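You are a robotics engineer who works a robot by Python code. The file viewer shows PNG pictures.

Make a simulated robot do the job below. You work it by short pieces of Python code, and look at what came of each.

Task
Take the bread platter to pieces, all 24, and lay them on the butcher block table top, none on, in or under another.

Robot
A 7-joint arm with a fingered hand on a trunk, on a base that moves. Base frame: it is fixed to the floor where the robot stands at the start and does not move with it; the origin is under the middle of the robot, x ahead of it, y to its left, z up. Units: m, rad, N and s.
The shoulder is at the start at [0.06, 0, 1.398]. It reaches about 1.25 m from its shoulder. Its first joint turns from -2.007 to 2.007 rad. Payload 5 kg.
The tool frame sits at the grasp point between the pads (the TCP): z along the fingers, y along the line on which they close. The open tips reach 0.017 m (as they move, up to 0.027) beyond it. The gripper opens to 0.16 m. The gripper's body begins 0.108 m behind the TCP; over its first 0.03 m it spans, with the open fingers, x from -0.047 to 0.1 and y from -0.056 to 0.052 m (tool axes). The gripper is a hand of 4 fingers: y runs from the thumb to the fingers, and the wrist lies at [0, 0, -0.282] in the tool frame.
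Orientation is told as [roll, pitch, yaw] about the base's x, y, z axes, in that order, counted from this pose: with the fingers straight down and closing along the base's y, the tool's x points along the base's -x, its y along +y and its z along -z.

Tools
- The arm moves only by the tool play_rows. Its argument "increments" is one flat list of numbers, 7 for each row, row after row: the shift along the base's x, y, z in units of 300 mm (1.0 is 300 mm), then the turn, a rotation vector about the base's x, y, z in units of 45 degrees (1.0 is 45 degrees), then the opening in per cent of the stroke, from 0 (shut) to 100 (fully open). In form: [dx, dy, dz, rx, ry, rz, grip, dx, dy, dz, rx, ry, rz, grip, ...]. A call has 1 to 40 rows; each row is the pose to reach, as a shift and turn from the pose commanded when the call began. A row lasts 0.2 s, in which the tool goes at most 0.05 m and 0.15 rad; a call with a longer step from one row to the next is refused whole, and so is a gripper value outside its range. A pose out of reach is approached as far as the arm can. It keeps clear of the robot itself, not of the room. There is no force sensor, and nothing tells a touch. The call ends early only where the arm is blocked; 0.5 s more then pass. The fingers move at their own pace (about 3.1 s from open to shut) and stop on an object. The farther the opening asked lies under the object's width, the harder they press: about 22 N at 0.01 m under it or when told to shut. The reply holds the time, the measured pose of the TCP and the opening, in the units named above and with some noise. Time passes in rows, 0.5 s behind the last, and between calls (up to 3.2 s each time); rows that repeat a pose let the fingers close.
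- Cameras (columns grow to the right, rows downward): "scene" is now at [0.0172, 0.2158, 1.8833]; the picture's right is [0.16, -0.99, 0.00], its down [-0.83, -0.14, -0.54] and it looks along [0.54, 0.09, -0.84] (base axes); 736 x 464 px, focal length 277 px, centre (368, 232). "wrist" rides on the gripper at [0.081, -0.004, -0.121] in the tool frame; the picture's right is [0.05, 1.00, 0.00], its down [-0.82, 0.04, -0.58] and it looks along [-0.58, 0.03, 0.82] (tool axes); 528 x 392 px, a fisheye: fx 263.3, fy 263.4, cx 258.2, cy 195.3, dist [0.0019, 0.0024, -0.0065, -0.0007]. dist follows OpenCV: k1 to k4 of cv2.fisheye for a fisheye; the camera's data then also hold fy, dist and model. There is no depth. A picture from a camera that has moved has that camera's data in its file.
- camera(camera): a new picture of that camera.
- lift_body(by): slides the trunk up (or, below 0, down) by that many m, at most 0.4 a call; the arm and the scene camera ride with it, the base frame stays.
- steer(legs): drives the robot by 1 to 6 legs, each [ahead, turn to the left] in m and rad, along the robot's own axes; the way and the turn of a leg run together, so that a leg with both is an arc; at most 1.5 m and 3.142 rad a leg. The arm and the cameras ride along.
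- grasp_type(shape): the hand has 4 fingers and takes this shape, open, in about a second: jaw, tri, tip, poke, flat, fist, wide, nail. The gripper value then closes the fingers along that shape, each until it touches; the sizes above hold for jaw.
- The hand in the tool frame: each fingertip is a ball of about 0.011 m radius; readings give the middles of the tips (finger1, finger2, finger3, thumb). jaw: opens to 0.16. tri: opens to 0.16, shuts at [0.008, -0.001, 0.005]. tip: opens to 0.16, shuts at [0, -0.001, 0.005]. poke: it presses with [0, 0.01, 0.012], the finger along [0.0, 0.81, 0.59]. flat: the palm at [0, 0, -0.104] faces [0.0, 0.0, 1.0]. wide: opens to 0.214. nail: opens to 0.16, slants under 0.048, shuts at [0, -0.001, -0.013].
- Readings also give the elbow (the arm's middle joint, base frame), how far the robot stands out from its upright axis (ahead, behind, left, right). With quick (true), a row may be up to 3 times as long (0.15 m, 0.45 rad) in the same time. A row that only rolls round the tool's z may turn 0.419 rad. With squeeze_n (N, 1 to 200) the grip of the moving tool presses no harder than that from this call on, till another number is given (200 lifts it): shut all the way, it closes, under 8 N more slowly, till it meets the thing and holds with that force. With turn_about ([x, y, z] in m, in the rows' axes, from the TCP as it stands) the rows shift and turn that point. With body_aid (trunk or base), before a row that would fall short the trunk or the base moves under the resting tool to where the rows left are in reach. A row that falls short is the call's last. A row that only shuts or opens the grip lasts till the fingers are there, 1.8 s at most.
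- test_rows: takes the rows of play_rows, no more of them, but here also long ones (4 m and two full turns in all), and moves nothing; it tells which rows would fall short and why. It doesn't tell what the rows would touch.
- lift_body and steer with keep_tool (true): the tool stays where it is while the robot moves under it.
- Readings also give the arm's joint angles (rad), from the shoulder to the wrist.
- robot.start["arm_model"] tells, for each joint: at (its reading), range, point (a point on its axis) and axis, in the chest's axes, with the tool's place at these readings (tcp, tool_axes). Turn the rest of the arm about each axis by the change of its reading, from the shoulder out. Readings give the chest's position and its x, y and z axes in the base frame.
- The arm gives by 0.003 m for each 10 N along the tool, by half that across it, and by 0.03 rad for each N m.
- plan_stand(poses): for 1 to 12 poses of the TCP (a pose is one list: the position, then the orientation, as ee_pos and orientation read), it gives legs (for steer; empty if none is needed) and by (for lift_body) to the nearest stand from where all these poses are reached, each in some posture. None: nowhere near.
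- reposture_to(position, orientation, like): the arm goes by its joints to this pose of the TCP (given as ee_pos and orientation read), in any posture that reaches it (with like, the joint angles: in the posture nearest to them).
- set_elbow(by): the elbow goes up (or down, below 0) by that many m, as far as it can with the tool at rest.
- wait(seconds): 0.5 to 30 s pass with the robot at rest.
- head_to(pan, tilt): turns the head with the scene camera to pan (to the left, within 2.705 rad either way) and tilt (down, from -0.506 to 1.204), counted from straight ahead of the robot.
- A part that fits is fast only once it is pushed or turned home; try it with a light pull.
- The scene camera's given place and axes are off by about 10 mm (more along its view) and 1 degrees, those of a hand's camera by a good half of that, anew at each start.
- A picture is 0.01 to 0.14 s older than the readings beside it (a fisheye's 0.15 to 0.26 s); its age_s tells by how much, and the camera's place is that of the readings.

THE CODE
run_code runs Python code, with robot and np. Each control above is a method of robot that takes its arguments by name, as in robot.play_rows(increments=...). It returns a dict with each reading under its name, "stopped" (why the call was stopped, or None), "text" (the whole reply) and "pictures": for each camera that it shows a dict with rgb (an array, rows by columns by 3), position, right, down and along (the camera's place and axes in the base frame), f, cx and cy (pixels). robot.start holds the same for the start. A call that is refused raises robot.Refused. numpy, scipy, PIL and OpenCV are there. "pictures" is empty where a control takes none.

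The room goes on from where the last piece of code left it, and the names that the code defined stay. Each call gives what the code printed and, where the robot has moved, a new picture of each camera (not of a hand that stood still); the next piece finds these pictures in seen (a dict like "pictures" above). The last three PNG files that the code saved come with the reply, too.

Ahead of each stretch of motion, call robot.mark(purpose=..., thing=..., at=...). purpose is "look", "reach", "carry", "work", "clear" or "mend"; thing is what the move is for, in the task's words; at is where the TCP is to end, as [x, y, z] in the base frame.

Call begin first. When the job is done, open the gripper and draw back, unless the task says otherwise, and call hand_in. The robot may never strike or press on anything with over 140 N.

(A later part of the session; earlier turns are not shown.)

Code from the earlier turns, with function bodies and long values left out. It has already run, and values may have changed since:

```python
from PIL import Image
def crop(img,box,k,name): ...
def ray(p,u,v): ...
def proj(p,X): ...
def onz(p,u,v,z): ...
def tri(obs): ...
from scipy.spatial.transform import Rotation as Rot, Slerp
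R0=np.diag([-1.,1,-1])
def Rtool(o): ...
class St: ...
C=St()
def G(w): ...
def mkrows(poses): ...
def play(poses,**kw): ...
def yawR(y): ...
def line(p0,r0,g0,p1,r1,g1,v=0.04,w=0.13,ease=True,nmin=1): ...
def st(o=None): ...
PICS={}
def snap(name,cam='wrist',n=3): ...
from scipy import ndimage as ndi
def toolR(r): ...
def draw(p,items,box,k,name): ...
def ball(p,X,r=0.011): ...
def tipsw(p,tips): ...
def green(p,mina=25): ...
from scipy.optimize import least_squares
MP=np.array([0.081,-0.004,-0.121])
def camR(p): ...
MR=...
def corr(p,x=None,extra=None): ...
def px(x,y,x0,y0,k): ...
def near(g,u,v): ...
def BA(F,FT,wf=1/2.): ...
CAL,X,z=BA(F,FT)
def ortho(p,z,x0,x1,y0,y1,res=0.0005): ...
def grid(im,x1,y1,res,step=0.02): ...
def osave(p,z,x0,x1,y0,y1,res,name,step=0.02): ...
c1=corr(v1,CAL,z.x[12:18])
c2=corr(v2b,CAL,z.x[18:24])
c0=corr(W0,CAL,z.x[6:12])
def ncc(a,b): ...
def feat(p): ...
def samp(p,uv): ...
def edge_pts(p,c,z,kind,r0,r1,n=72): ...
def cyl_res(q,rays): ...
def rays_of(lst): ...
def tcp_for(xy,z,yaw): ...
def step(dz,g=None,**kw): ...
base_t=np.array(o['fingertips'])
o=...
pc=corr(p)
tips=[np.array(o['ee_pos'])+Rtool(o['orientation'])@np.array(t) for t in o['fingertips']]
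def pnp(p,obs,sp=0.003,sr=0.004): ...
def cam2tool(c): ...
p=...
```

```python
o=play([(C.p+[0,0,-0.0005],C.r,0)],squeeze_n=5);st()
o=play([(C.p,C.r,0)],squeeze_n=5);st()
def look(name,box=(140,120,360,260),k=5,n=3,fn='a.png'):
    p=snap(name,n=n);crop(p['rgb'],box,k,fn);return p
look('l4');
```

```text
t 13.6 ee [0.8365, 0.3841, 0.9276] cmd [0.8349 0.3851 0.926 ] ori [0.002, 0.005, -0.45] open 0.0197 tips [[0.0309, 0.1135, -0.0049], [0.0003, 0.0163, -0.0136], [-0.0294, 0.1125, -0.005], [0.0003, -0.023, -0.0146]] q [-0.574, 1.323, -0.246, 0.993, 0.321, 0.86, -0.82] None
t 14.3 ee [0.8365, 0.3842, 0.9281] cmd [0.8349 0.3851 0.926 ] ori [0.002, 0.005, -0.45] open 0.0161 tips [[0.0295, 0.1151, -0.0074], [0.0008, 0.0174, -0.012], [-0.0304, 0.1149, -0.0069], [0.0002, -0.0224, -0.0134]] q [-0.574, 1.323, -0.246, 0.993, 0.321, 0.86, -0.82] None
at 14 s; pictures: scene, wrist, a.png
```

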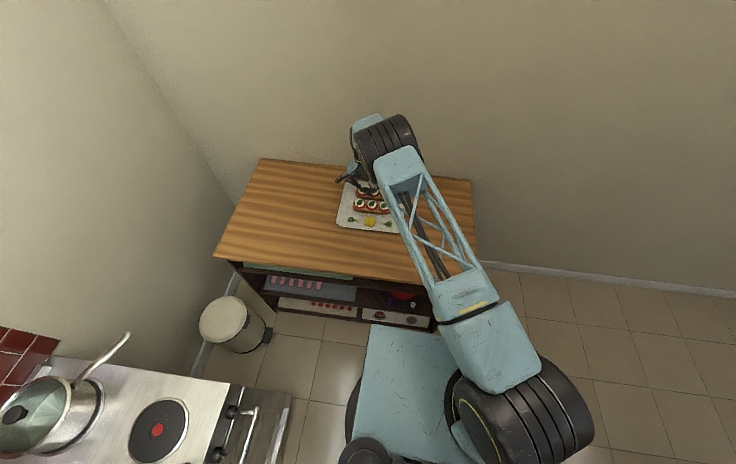

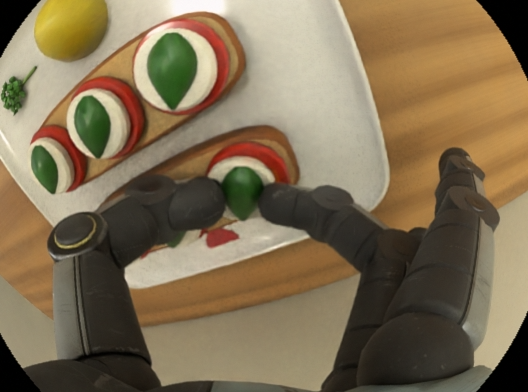

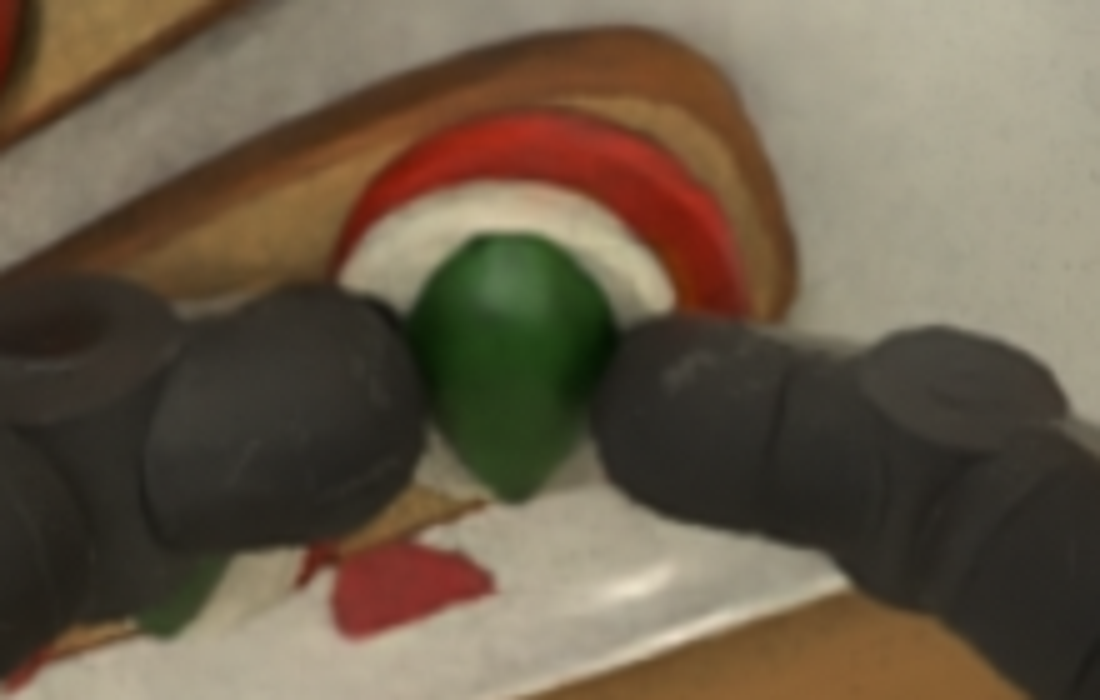

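```python
robot.mark(purpose='carry',thing='basil leaf',at=[float(C.p[0]),float(C.p[1]),0.97])
o=play([(C.p+[0,0,d],C.r,0) for d in (0.008,0.016,0.028,0.044)],squeeze_n=5);st()
look('l5');
```

```text
t 15.7 ee [0.8359, 0.3856, 0.9709] cmd [0.8349 0.3851 0.97  ] ori [0.002, 0.005, -0.45] open 0.0155 tips [[0.0296, 0.1006, 0.0017], [-0.0004, 0.0175, -0.012], [-0.0299, 0.1011, 0.0026], [0.0002, -0.0224, -0.0134]] q [-0.578, 1.253, -0.246, 1.038, 0.309, 0.883, -0.819] None
at 16 s; pictures: scene, wrist, a.png
```

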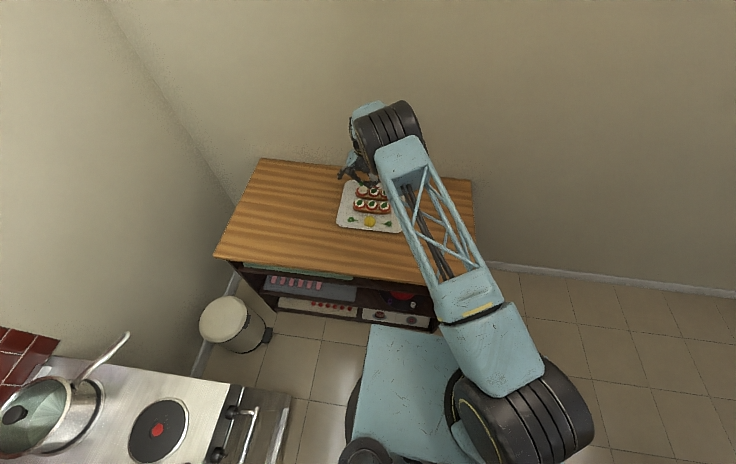

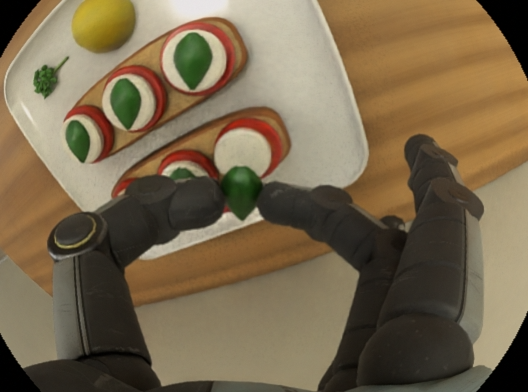

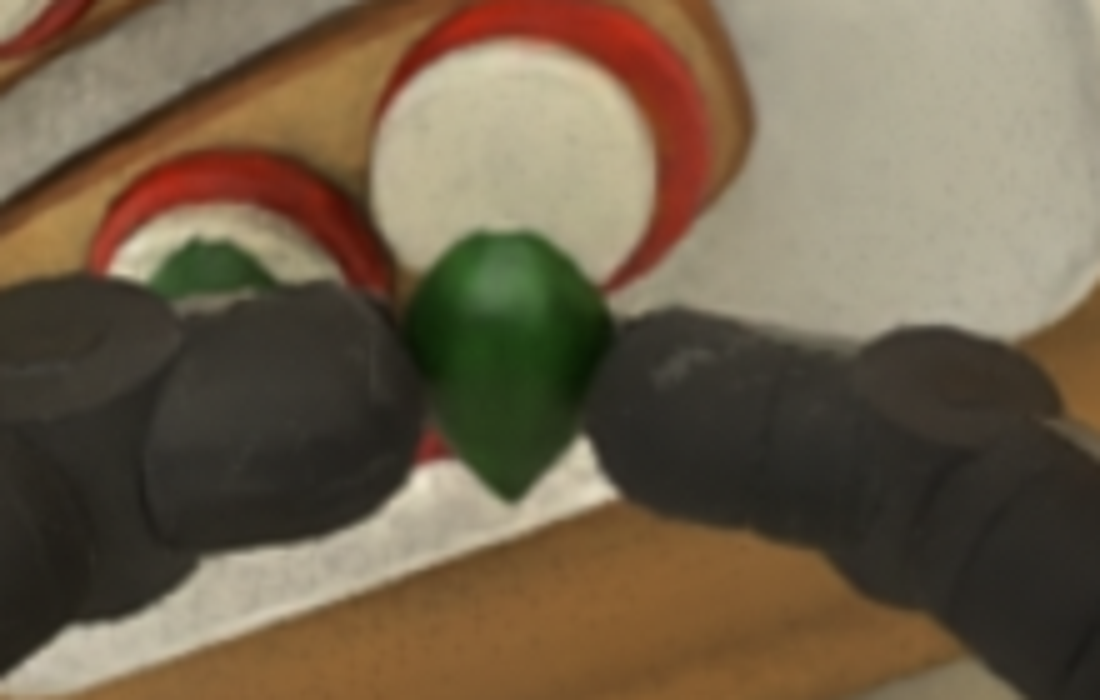

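```python
def loc(nm,keys):
    p=PICS[nm];g=green(p);c=corr(p)
    obs=[(X[k],np.array(near(g,*proj(c,X[k])[0]))) for k in keys]
    c,f=pnp(p,obs);return c
cl1=loc('l1',('NR','NM','NL','FL','sprig'));cl5=loc('l5',('NR','NM','NL','sprig'))
def gr(a):
    a=np.log(a[...,0].astype(float)+5);return ndi.gaussian_filter(a,2)-ndi.gaussian_filter(a,12)
def ncc2(a,b):
    a=gr(a)[8:-8,8:-8];b=gr(b)[8:-8,8:-8];return (a*b).sum()/np.sqrt((a*a).sum()*(b*b).sum())
for zz in np.arange(0.87,0.90,0.003):
    print(round(zz,3),[round(float(ncc2(ortho(a,zz,*bx,0.001),ortho(b,zz,*bx,0.001))),3) for a,b,bx in [(c2,cl1,(0.78,0.87,0.48,0.56)),(c0,c1,(0.62,0.80,-0.11,-0.04)),(c2,cl5,(0.78,0.86,0.48,0.56))]])
osave(c1,0.9,0.6,0.98,0.12,0.52,0.0005,'a.png');osave(c2,0.9,0.6,0.98,0.12,0.52,0.0005,'b.png')
# red mark corners
print(tri([(c2,*px(938,690,20,0,4)),(cl1,*px(598,637,140,120,6))]),tri([(c2,*px(846,735,20,0,4)),(cl1,*px(432,698,140,120,6))]))
```

```text
0.87 [0.089, 0.982, 0.074]
0.873 [0.074, 0.981, 0.056]
0.876 [0.068, 0.978, 0.044]
0.879 [0.068, 0.971, 0.034]
0.882 [0.067, 0.952, 0.026]
0.885 [0.067, 0.897, 0.025]
0.888 [0.065, 0.804, 0.027]
0.891 [0.064, 0.702, 0.032]
0.894 [0.067, 0.605, 0.041]
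0.897 [0.074, 0.501, 0.052]
0.9 [0.086, 0.402, 0.066]
(array([0.9013, 0.3457, 0.8879]), [0.0, 0.0]) (array([0.9018, 0.317 , 0.8893]), [0.0001, 0.0001])
at 16 s; pictures: a.png, b.png
```

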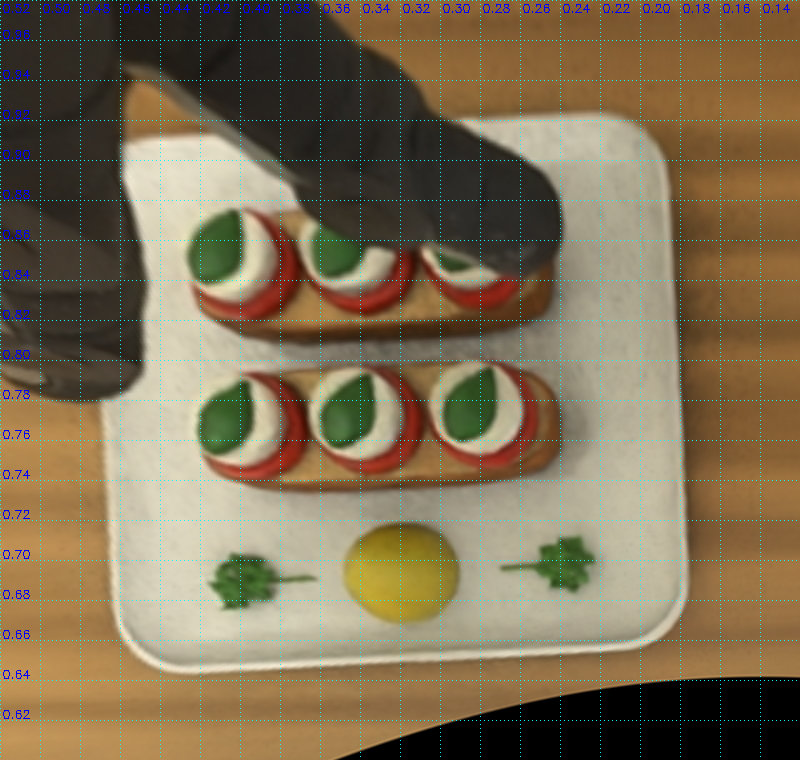

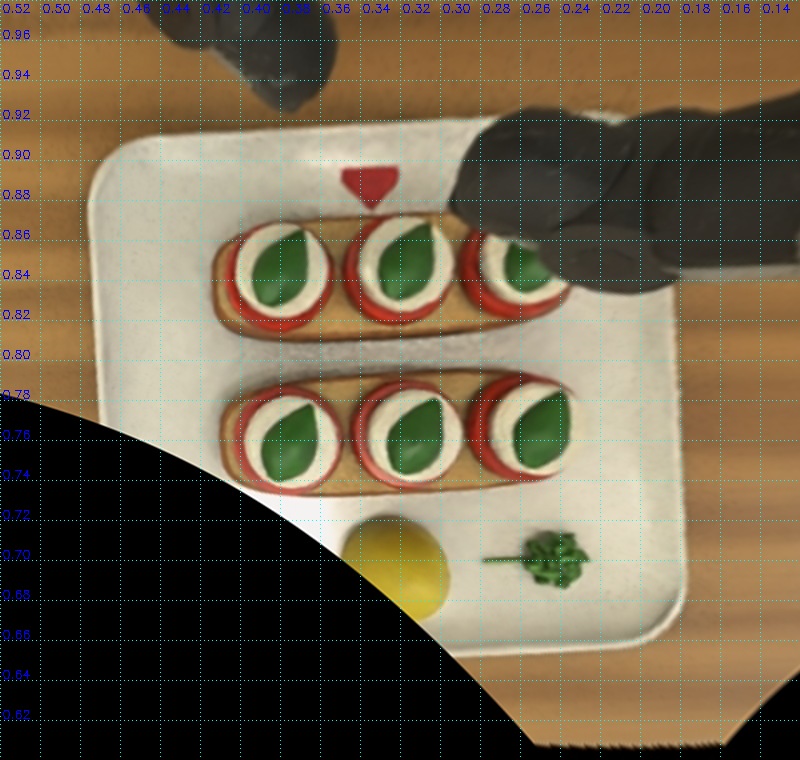

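```python
def path(wps,r1,g,v=0.045,w=0.12,rad=0.04,acc=0.016,vend=0.008,rspan=(0.1,0.85),r0=None,p0=None,v0=0.0):
    """rounded polyline from the commanded pose through wps; the turn runs on the way"""
    P=[np.array(C.p if p0 is None else p0,float)]+[np.array(x,float) for x in wps];r0=C.r if r0 is None else r0
    pts=[P[0]]
    for i in range(1,len(P)-1):
        a,b,c=P[i-1],P[i],P[i+1];la=np.linalg.norm(b-a);lc=np.linalg.norm(c-b)
        A=b+(a-b)/la*min(rad,la*(0.5 if i>1 else 0.7));B=b+(c-b)/lc*min(rad,lc*(0.5 if i<len(P)-2 else 0.7))
        for t in np.linspace(0,1,15): pts.append((1-t)**2*A+2*t*(1-t)*b+t*t*B)
    pts.append(P[-1]);pts=np.array(pts)
    s=np.r_[0,np.cumsum(np.linalg.norm(np.diff(pts,axis=0),axis=1))];L=s[-1]
    rv=(r1*r0.inv()).as_rotvec();ang=np.linalg.norm(rv)
    if ang>1e-6: v=min(v,w*L*(rspan[1]-rspan[0])/ang)
    ss=np.linspace(0,L,400);vv=np.minimum(v,np.minimum(np.sqrt(max(v0,0.004)**2+2*acc*ss),np.sqrt((vend*0.5)**2+2*acc*0.6*(L-ss))))
    tt=np.r_[0,np.cumsum(np.diff(ss)/((vv[1:]+vv[:-1])/2))];n=int(np.ceil(tt[-1]))
    out=[]
    for k in range(1,n+1):
        sk=np.interp(k*tt[-1]/n,tt,ss);u=np.clip((sk/L-rspan[0])/(rspan[1]-rspan[0]),0,1)
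        out.append((np.array([np.interp(sk,s,pts[:,j]) for j in range(3)]),Rot.from_rotvec(rv*u)*r0,g(sk/L) if callable(g) else g))
    return out
def tilt(yaw,roll): return yawR(yaw)*Rot.from_euler('x',roll,degrees=True)
robot.mark(purpose='carry',thing='basil leaf',at=[0.58,0.17,0.884])
rows=path([[0.62,0.205,0.97],[0.58,0.17,0.905]],tilt(0,7),0);print(len(rows))
o=play(rows,squeeze_n=5);st()
look('p1');
```

```text
12
t 18.4 ee [0.5811, 0.1697, 0.906] cmd [0.58  0.17  0.905] ori [0.122, -0.002, -0.002] open 0.0149 tips [[0.0296, 0.1006, 0.0017], [-0.0004, 0.0175, -0.012], [-0.0299, 0.1011, 0.0026], [0.0002, -0.0224, -0.0134]] q [-0.147, 0.991, 0.122, 2.039, 0.182, 0.091, -1.536] None
at 18 s; pictures: scene, wrist, a.png
```

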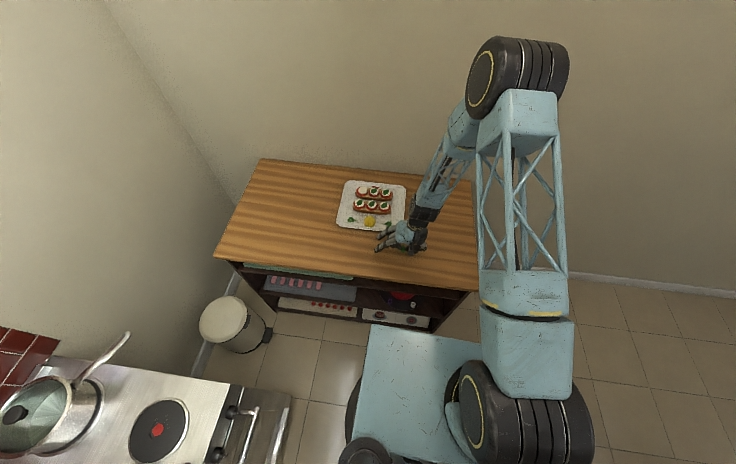

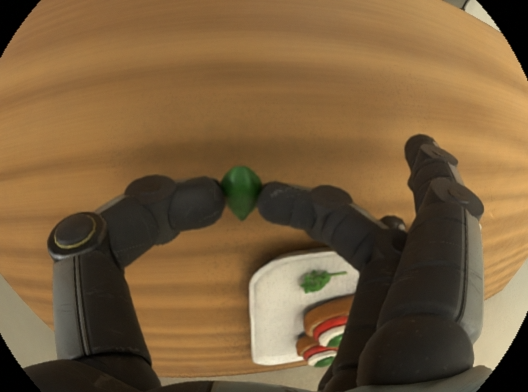

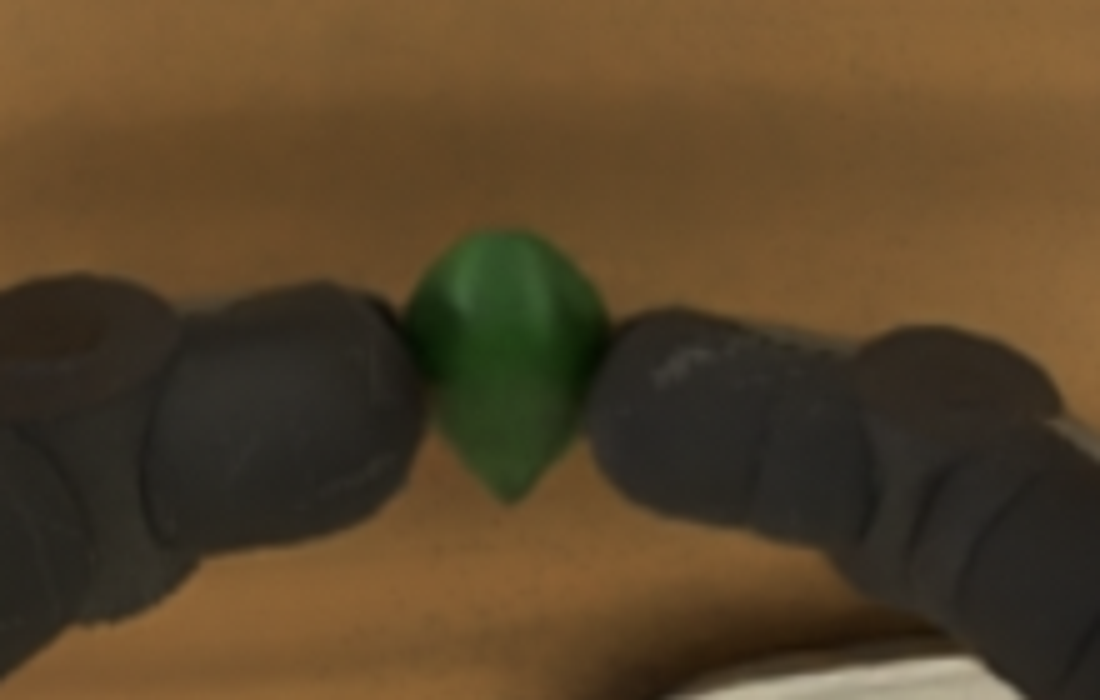

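```python
cp=corr(PICS['p1'])
print(proj(cp,X['sprig']),near(green(PICS['p1']),315,280))
bx=(0.66,0.86,0.05,0.16)
Image.fromarray(np.hstack([ortho(c,0.883,*bx,0.0004) for c in (cp,c1,c0)])).save('a.png')
def prof(c,z,bx):
    a=np.log(ortho(c,z,*bx,0.0005)[...,0].astype(float)+5).mean(1);return ndi.gaussian_filter1d(a,2)-ndi.gaussian_filter1d(a,30)
for zz in np.arange(0.872,0.894,0.002):
    print(round(zz,3),[round(float(np.corrcoef(prof(cp,zz,b)[20:-20],prof(c1,zz,b)[20:-20])[0,1]),3) for b in [(0.66,0.86,0.10,0.15),(0.66,0.8,0.12,0.16)]])
```

```text
[[317.2718 284.3217]] (np.float64(315.0147058823529), np.float64(281.5367647058824))
0.872 [0.294, 0.54]
0.874 [0.633, 0.79]
0.876 [0.889, 0.951]
0.878 [0.975, 0.986]
0.88 [0.857, 0.876]
0.882 [0.576, 0.651]
0.884 [0.224, 0.356]
0.886 [-0.114, 0.029]
0.888 [-0.39, -0.285]
0.89 [-0.57, -0.527]
0.892 [-0.643, -0.66]
0.894 [-0.606, -0.656]
at 18 s; pictures: a.png
```

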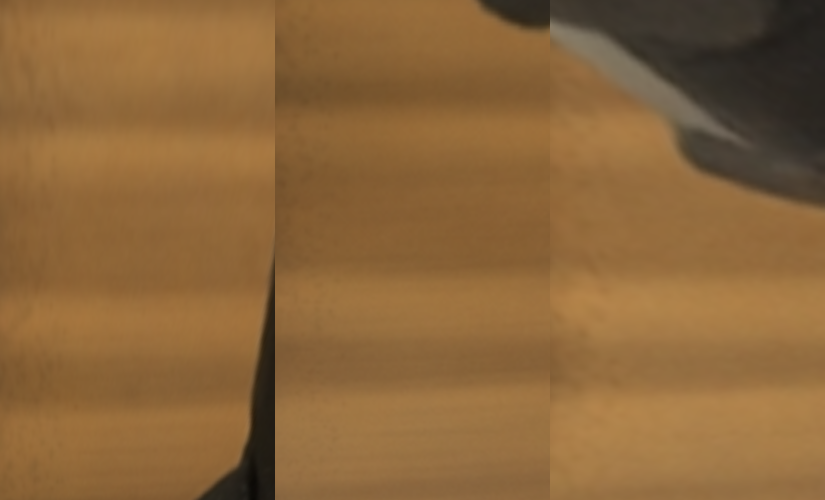

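```python
o=play([(C.p+[0,0,d],C.r,0) for d in (-0.012,-0.02,-0.023)],squeeze_n=5);st()
base_t=np.array(o['fingertips'])
def sprig_z(nm):
    p=snap(nm);return near(green(p),318,290)
print(sprig_z('p2'))
for i in range(2):
    if o['ee_pos'][2]-C.p[2]>0.0022: break
    o=step(-0.002,squeeze_n=5);print(sprig_z('p3%d'%i))
    if abs(np.array(o['fingertips'])-base_t).max()>0.0003: break
look('p4');
```

```text
t 19.4 ee [0.5796, 0.1711, 0.8819] cmd [0.58  0.17  0.882] ori [0.12, 0.0, -0.004] open 0.0149 tips [[0.0296, 0.1006, 0.0017], [-0.0004, 0.0175, -0.012], [-0.0299, 0.1011, 0.0026], [0.0002, -0.0224, -0.0134]] q [-0.145, 1.037, 0.124, 2.016, 0.173, 0.066, -1.534] None
(np.float64(324.3263888888889), np.float64(305.8125))
t 19.9 ee [0.5804, 0.169, 0.8813] cmd [0.58 0.17 0.88] ori [0.12, 0.0, -0.004] open 0.0151 tips [[0.0296, 0.1006, 0.0017], [-0.0004, 0.0175, -0.012], [-0.0299, 0.1011, 0.0026], [0.0002, -0.0224, -0.0134]] q [-0.145, 1.04, 0.124, 2.014, 0.171, 0.066, -1.534] None
(np.float64(325.81336405529953), np.float64(305.58755760368666))
t 20.4 ee [0.5804, 0.1687, 0.8808] cmd [0.58  0.17  0.878] ori [0.118, -0.002, -0.004] open 0.0157 tips [[0.0296, 0.1006, 0.0017], [0.0, 0.0184, -0.0105], [-0.0299, 0.1011, 0.0026], [0.0002, -0.0224, -0.0134]] q [-0.147, 1.042, 0.122, 2.012, 0.173, 0.065, -1.532] None
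(np.float64(326.3394495412844), np.float64(306.7201834862385))
at 20 s; pictures: scene, wrist, a.png
```

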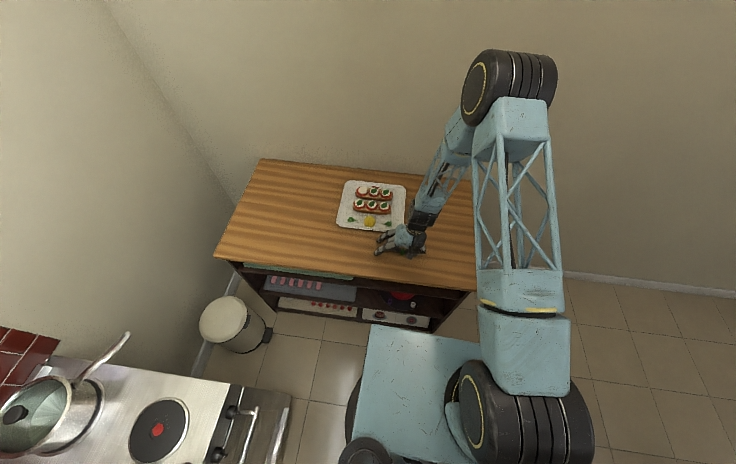

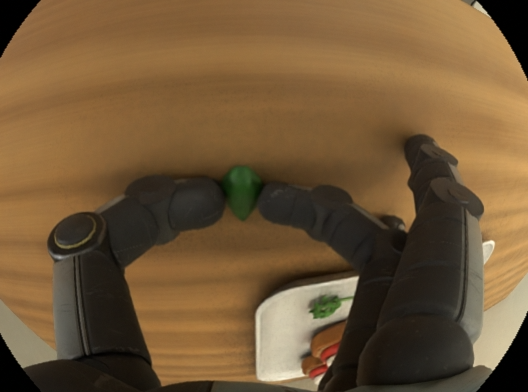

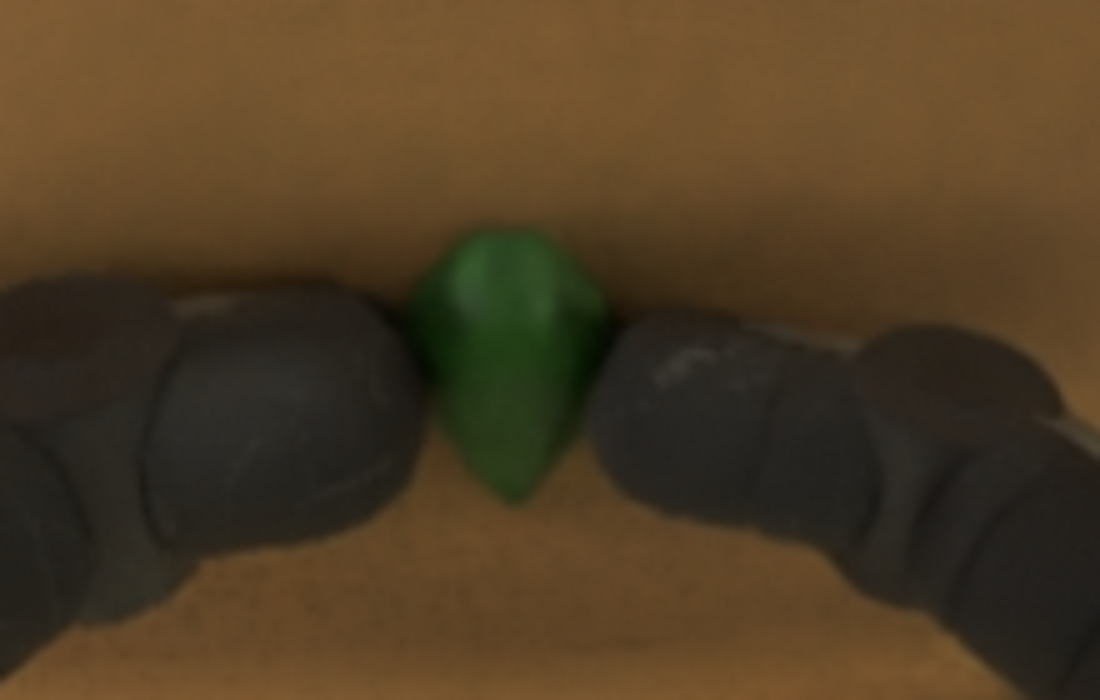

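```python
ZT=0.881
def cam_cmd(p):
    P,r=p['cmd'];Rt=toolR(r);q=dict(p);q['position']=P+Rt@(MP+CAL[:3]);R=Rt@Rot.from_rotvec(CAL[3:]).as_matrix()@MR
    q['right'],q['down'],q['along']=R[:,0],R[:,1],R[:,2];return q
def leaf_meas(c,xy,z=0.932):
    res=0.0002;h=0.03
    im=ortho(c,z,xy[0]-h,xy[0]+h,xy[1]-h,xy[1]+h,res).astype(float)
    g=(im[...,1]-np.maximum(im[...,0],im[...,2]))/(im[...,1]+10);m=ndi.binary_fill_holes((g>0.08)&(im[...,1]>25))
    L,n=ndi.label(m);sz=ndi.sum(m,L,range(1,n+1));r,cc=np.nonzero(L==1+np.argmax(sz))
    P=np.stack([xy[0]+h-r*res,xy[1]+h-cc*res],1);m0=P.mean(0);w,V=np.linalg.eigh(np.cov(P.T));a=V[:,1]*np.sign(V[0,1])
    return m0,float(np.degrees(np.arctan2(a[1],a[0]))),4*np.sqrt(w)
def tcp_at(xy,z,r,mid=(0.0003,-0.002,-0.001)):
    d=toolR(r)@np.array(mid);return np.array([xy[0]-d[0],xy[1]-d[1],z])
def fl(v): return [round(float(a),4) for a in v]
def release_and_reach(gopen,thing,T,r,gnext,zsafe=0.96,lift=0.0,prev='piece',wps=None):
    robot.mark(purpose='clear',thing=prev,at=fl(C.p+[0,0,0.03]))
    rows=[]
    if lift: rows.append((C.p+[0,0,lift],C.r,C.g))
    P=C.p+[0,0,lift]
    rows.append((P,C.r,gopen))
    o=play(rows)
    robot.mark(purpose='reach',thing=thing,at=fl(T))
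    d=T[:2]-P[:2];u=d/np.linalg.norm(d)
    w=wps or [[P[0]+u[0]*0.005,P[1]+u[1]*0.005,zsafe],[T[0]-u[0]*0.01,T[1]-u[1]*0.01,max(zsafe,T[2]+0.015)],T]
    o=play(path(w,r,lambda s:gopen if s<0.2 else gnext,rspan=(0.15,0.85)));st();return o
LEAF={k:X[k][:2].copy() for k in('NL','NM','NR','FM')};LEAF['FR']=np.array([0.8398,0.2757])
rL=tilt(-26,1.5)
o=release_and_reach(G(0.031),'basil leaf',tcp_at(LEAF['NL'],0.945,rL),rL,G(0.031),lift=0.0035,prev='basil leaf')
p=look('h');print(leaf_meas(cam_cmd(p),LEAF['NL']),leaf_meas(corr(p),LEAF['NL']))
```

```text
t 24.6 ee [0.7611, 0.3808, 0.9459] cmd [0.7609 0.3817 0.945 ] ori [0.025, 0.004, -0.453] open 0.0306 tips [[0.0304, 0.1248, -0.0146], [-0.0005, 0.0269, -0.0111], [-0.0298, 0.1251, -0.0152], [-0.0006, -0.0285, -0.0126]] q [-0.63, 1.164, -0.23, 1.323, 0.368, 0.679, -0.869] None
(array([0.7602, 0.3817]), -28.01883752107651, array([0.0219, 0.0336])) (array([0.7601, 0.3806]), -27.832390431171543, array([0.0218, 0.0333]))
at 25 s; pictures: scene, wrist, a.png
```

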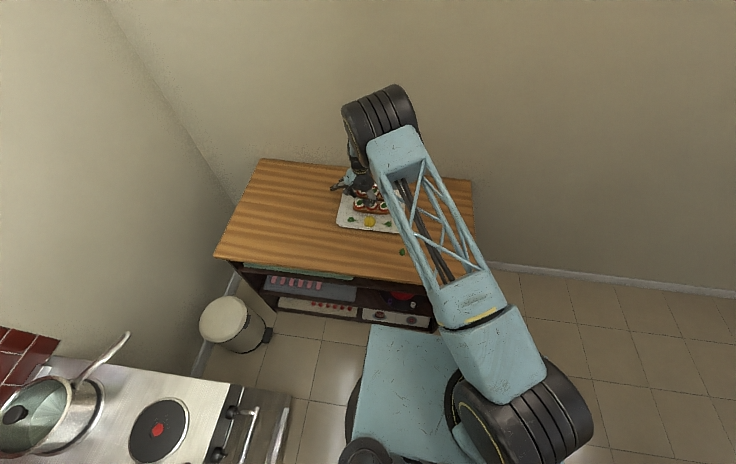

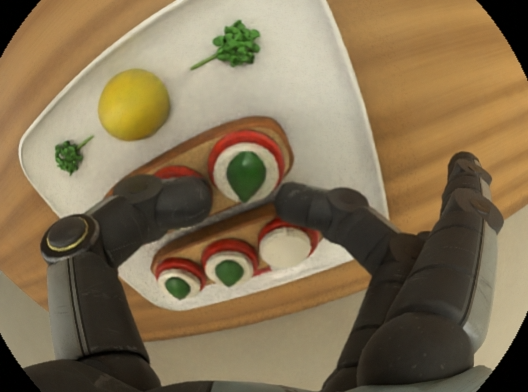

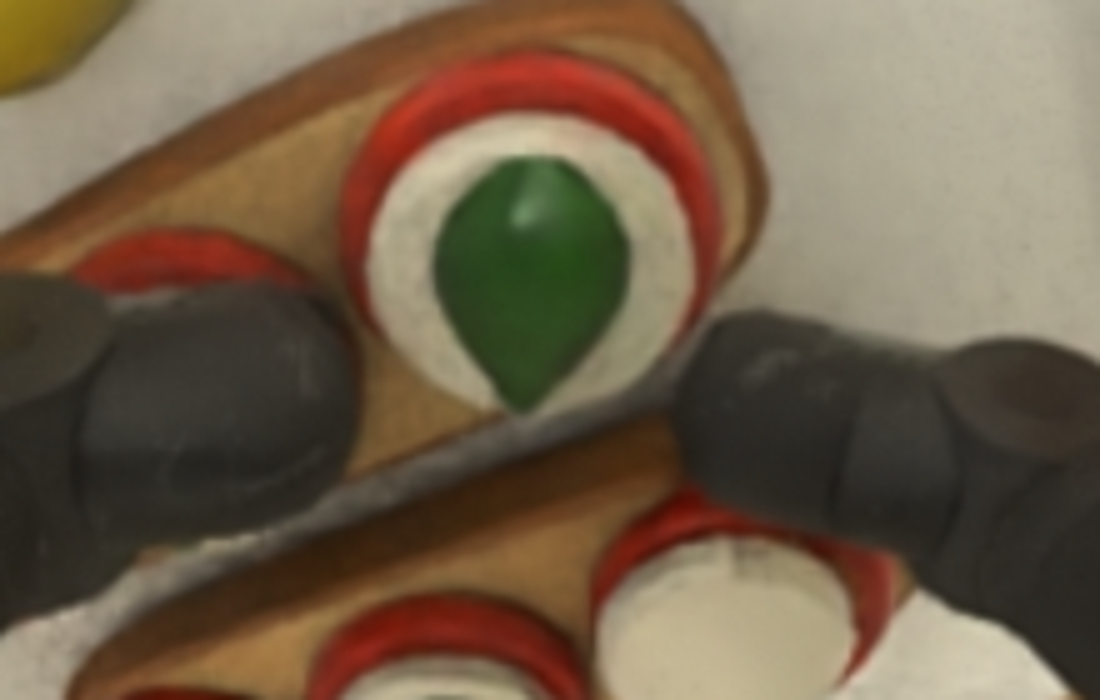

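```python
def pick(xy,z,r,thing,sq=5,mid=(0.0003,-0.002,-0.001),up=0.04,g=0):
    T=tcp_at(xy,z,r,mid)
    robot.mark(purpose='reach',thing=thing,at=fl(T))
    h=C.p[2]-z
    rows=[(np.array([T[0],T[1],z+h*f]),r,C.g) for f in (0.55,0.2,0.0)]
    rows.append((T,r,C.g))
    rows.append((T,r,g))
    o=play(rows,squeeze_n=sq);st()
    robot.mark(purpose='carry',thing=thing,at=fl(T+[0,0,up]))
    o=play([(T+[0,0,d],r,g) for d in (0.008,0.016,0.028,up)],squeeze_n=sq);st()
    return o
def leaf_pick(k,yaw):
    p=PICS['h'];m,a,sz=leaf_meas(cam_cmd(p),LEAF[k]);ax=np.array([np.cos(np.radians(a)),np.sin(np.radians(a))])
    return pick(m-0.001*ax,0.9268,tilt(yaw,1.5),'basil leaf')
o=leaf_pick('NL',-27);look('g');
```

```text
t 26.7 ee [0.7613, 0.3831, 0.9273] cmd [0.7605 0.3838 0.9268] ori [0.024, 0.005, -0.47] open 0.0187 tips [[0.0305, 0.1225, -0.0122], [-0.0002, 0.0189, -0.0124], [-0.0299, 0.1217, -0.0132], [-0.0001, -0.0232, -0.0133]] q [-0.63, 1.194, -0.227, 1.307, 0.374, 0.663, -0.852] None
t 28.1 ee [0.7614, 0.3833, 0.968] cmd [0.7605 0.3838 0.9668] ori [0.024, 0.005, -0.47] open 0.0145 tips [[0.0302, 0.1068, -0.0014], [-0.0002, 0.0172, -0.0106], [-0.03, 0.1064, -0.001], [-0.0004, -0.0221, -0.0132]] q [-0.635, 1.131, -0.232, 1.34, 0.358, 0.693, -0.843] None
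at 28 s; pictures: scene, wrist, a.png
```

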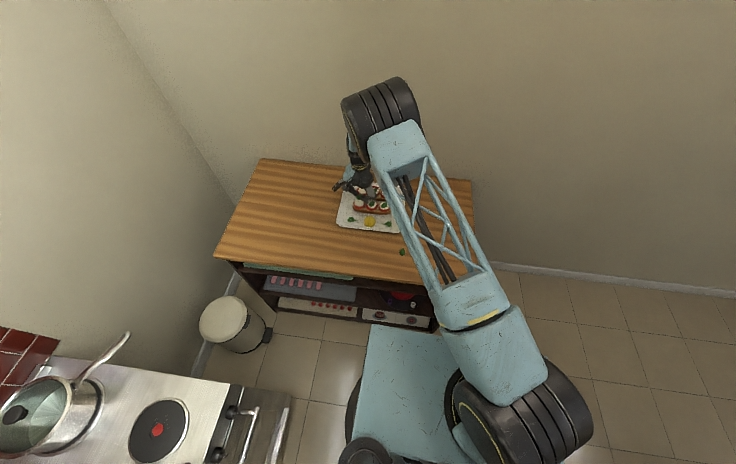

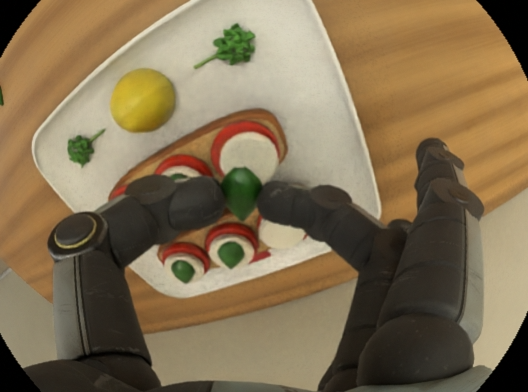

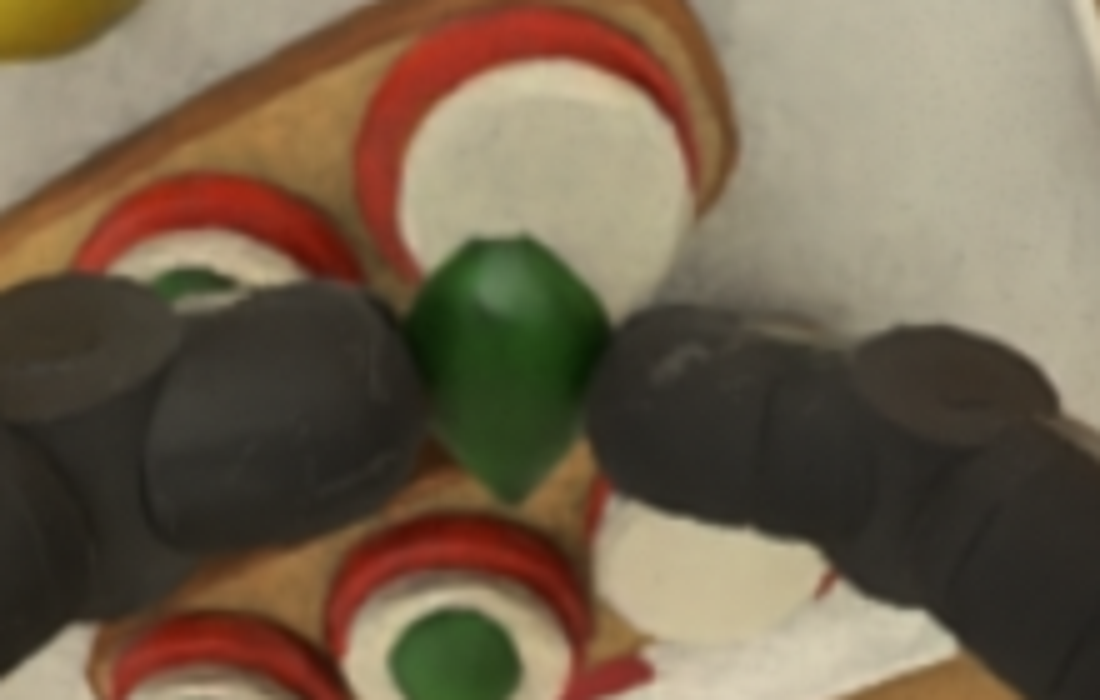

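```python
def level_roll(tips,extra=0.001):
    t=np.array(tips)
    for a in np.arange(0,15,0.25):
        h=t[:,1]*np.sin(np.radians(a))-t[:,2]*np.cos(np.radians(a))-0.011
        if min(h[0],h[2])>=min(h[1],h[3])+extra: break
    return a,h.min()
def carry(xy,yaw,thing,dz=0.0008,sq=5,zsafe=None,roll=None,z=None,g=0,vmax=0.045):
    a,h=level_roll(C.last['fingertips'])
    if roll is not None: a=roll
    zz=ZT-h+dz if z is None else z
    T=np.array([xy[0],xy[1],zz]);robot.mark(purpose='carry',thing=thing,at=fl(T))
    zs=C.p[2] if zsafe is None else zsafe
    d=T[:2]-C.p[:2];u=d/np.linalg.norm(d)
    rows=path([[T[0]-u[0]*0.012,T[1]-u[1]*0.012,zs],T],tilt(yaw,a),g,rad=0.05,v=vmax,vend=0.003,rspan=(0.05,0.8))
    o=play(rows,squeeze_n=sq);print('roll',a);st();return o
o=carry((0.58,0.228),0,'basil leaf');look('p',fn='b.png')
rL=tilt(-27,0.8)
o=release_and_reach(G(0.031),'basil leaf',tcp_at(LEAF['FM'],0.945,rL),rL,G(0.031),prev='basil leaf')
p=look('h');print(leaf_meas(cam_cmd(p),LEAF['FM']),leaf_meas(corr(p),LEAF['FM']))
```

```text
roll 6.0
t 30.7 ee [0.5807, 0.2264, 0.8822] cmd [0.58  0.228 0.882] ori [0.102, 0.003, -0.004] open 0.0141 tips [[0.0309, 0.1003, 0.0016], [-0.0002, 0.0172, -0.0106], [-0.0296, 0.1003, 0.0017], [-0.0004, -0.0221, -0.0132]] q [-0.284, 1.042, 0.091, 1.967, 0.188, 0.105, -1.426] None
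t 34.7 ee [0.8369, 0.3298, 0.9454] cmd [0.8384 0.3315 0.945 ] ori [0.012, -0.001, -0.471] open 0.0303 tips [[0.0298, 0.1252, -0.0154], [-0.0007, 0.0259, -0.0106], [-0.0296, 0.1254, -0.0149], [0.0, -0.0297, -0.013]] q [-0.536, 1.251, -0.265, 1.122, 0.365, 0.801, -0.904] None
(array([0.8386, 0.3327]), -28.739819631269842, array([0.0222, 0.0337])) (array([0.8359, 0.3303]), -28.62305428787275, array([0.022 , 0.0334]))
at 35 s; pictures: scene, wrist, b.png, a.png
```

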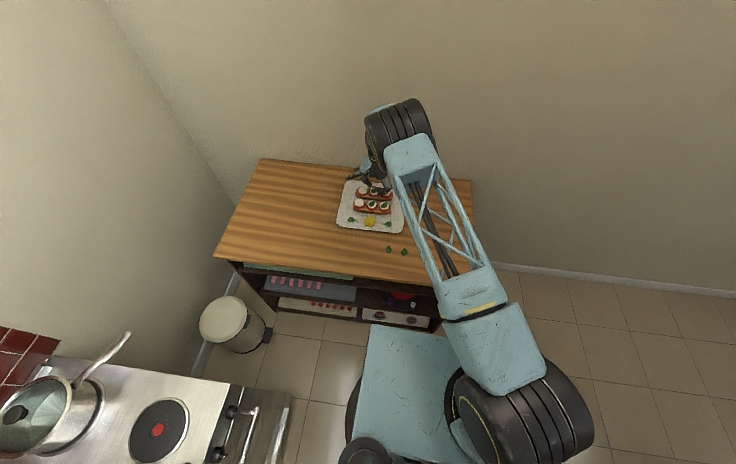

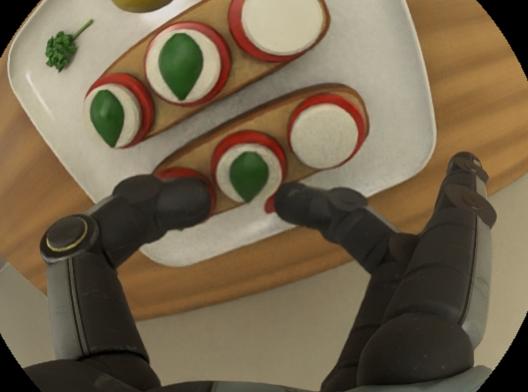

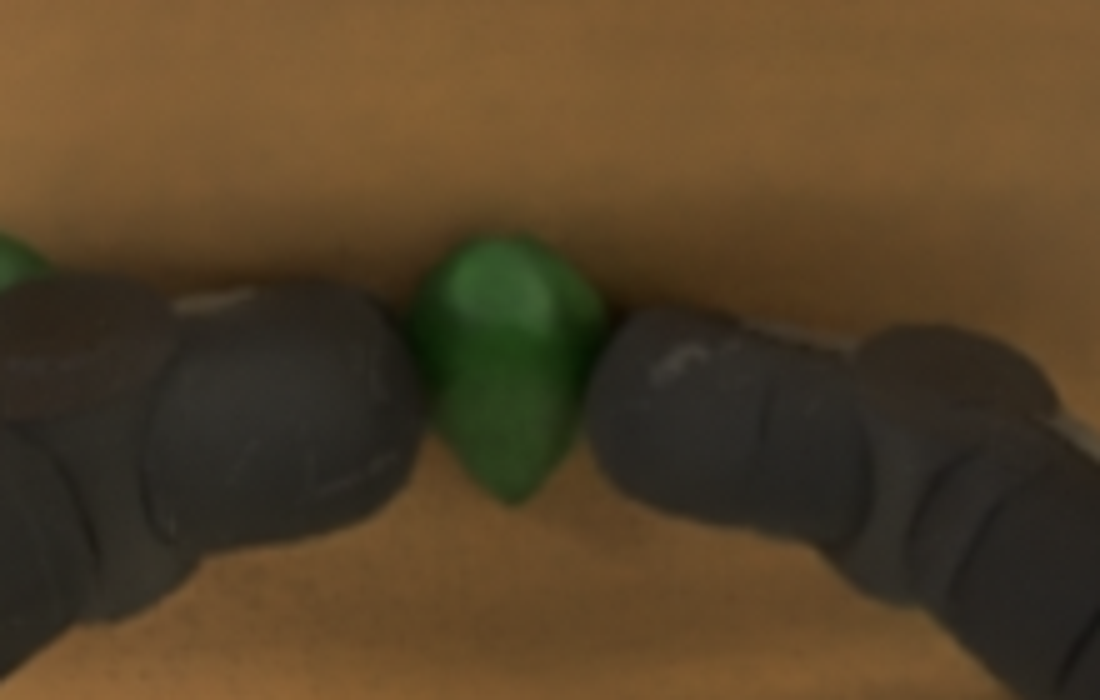

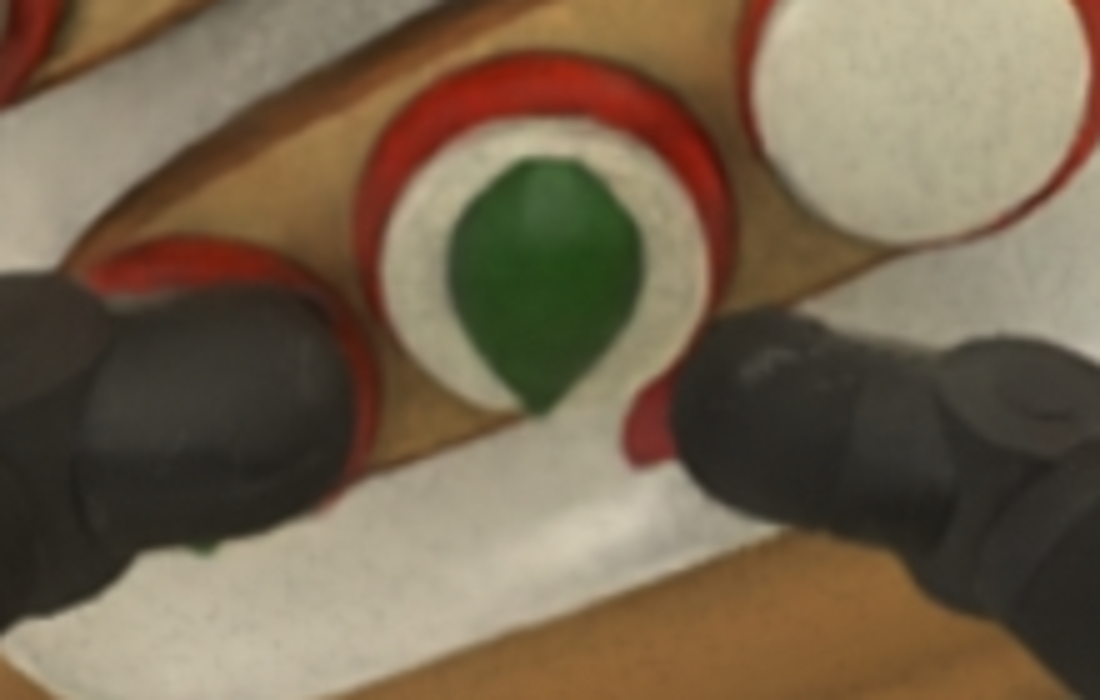

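```python
def leaf_pick(k,yaw):
    p=PICS['h'];m,a,sz=leaf_meas(cam_cmd(p),LEAF[k]);m2=leaf_meas(corr(p),LEAF[k])[0];ax=np.array([np.cos(np.radians(a)),np.sin(np.radians(a))])
    m=0.4*m+0.3*m2+0.3*LEAF[k]
    return pick(m-0.001*ax,0.927,tilt(yaw,0.8),'basil leaf')
def leaf_held(p):
    im=p['rgb'][178:200,233:250].astype(float).mean((0,1));return im[1]>1.25*im[0]
def leaf_cycle(k,yaw,dest,nxt,nyaw):
    o=leaf_pick(k,yaw);p=look('g',fn='b.png')
    if not(0.010<o['opening']<0.024 and leaf_held(p)): print('NOT HELD');return False
    o=carry(dest,0,'basil leaf');p=look('p',fn='c.png')
    if not leaf_held(p): print('LOST');return False
    if nxt:
        rL=tilt(nyaw,0.8)
        o=release_and_reach(G(0.031),'basil leaf',tcp_at(LEAF[nxt],0.945,rL),rL,G(0.031),prev='basil leaf')
        p=look('h');print(leaf_meas(cam_cmd(p),LEAF[nxt]),leaf_meas(corr(p),LEAF[nxt]))
    return True
leaf_cycle('FM',-28,(0.58,0.286),'NM',-25)
```

```text
t 36.8 ee [0.8392, 0.3315, 0.9289] cmd [0.8377 0.3333 0.927 ] ori [0.014, -0.001, -0.488] open 0.0151 tips [[0.0298, 0.1233, -0.0147], [0.0003, 0.0171, -0.0105], [-0.0292, 0.1232, -0.0139], [0.0005, -0.0217, -0.0141]] q [-0.536, 1.279, -0.262, 1.103, 0.368, 0.792, -0.885] None
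t 38.2 ee [0.8374, 0.3332, 0.9666] cmd [0.8377 0.3333 0.967 ] ori [0.016, -0.001, -0.488] open 0.0141 tips [[0.0301, 0.1077, -0.0008], [-0.0001, 0.0173, -0.0124], [-0.0297, 0.1074, -0.0004], [0.0005, -0.0217, -0.0141]] q [-0.539, 1.216, -0.264, 1.14, 0.353, 0.815, -0.88] None
roll 6.5
t 40.9 ee [0.5787, 0.2853, 0.8812] cmd [0.58   0.286  0.8812] ori [0.113, 0.003, -0.001] open 0.0141 tips [[0.0304, 0.1062, -0.0008], [-0.0001, 0.0173, -0.0124], [-0.0302, 0.1049, 0.0003], [0.0005, -0.0217, -0.0141]] q [-0.38, 1.052, 0.084, 1.915, 0.243, 0.134, -1.388] None
t 45.0 ee [0.763, 0.3272, 0.9451] cmd [0.7637 0.3275 0.945 ] ori [0.016, 0.003, -0.436] open 0.0308 tips [[0.0299, 0.1242, -0.0148], [0.0005, 0.0255, -0.0112], [-0.0295, 0.1242, -0.0154], [0.0005, -0.0278, -0.0136]] q [-0.588, 1.14, -0.251, 1.396, 0.407, 0.648, -0.983] None
(array([0.7622, 0.3285]), -28.344198503221424, array([0.0217, 0.0336])) (array([0.7607, 0.3269]), -28.282372958772942, array([0.0217, 0.0335]))
at 45 s; pictures: scene, wrist, b.png, c.png, a.png
```

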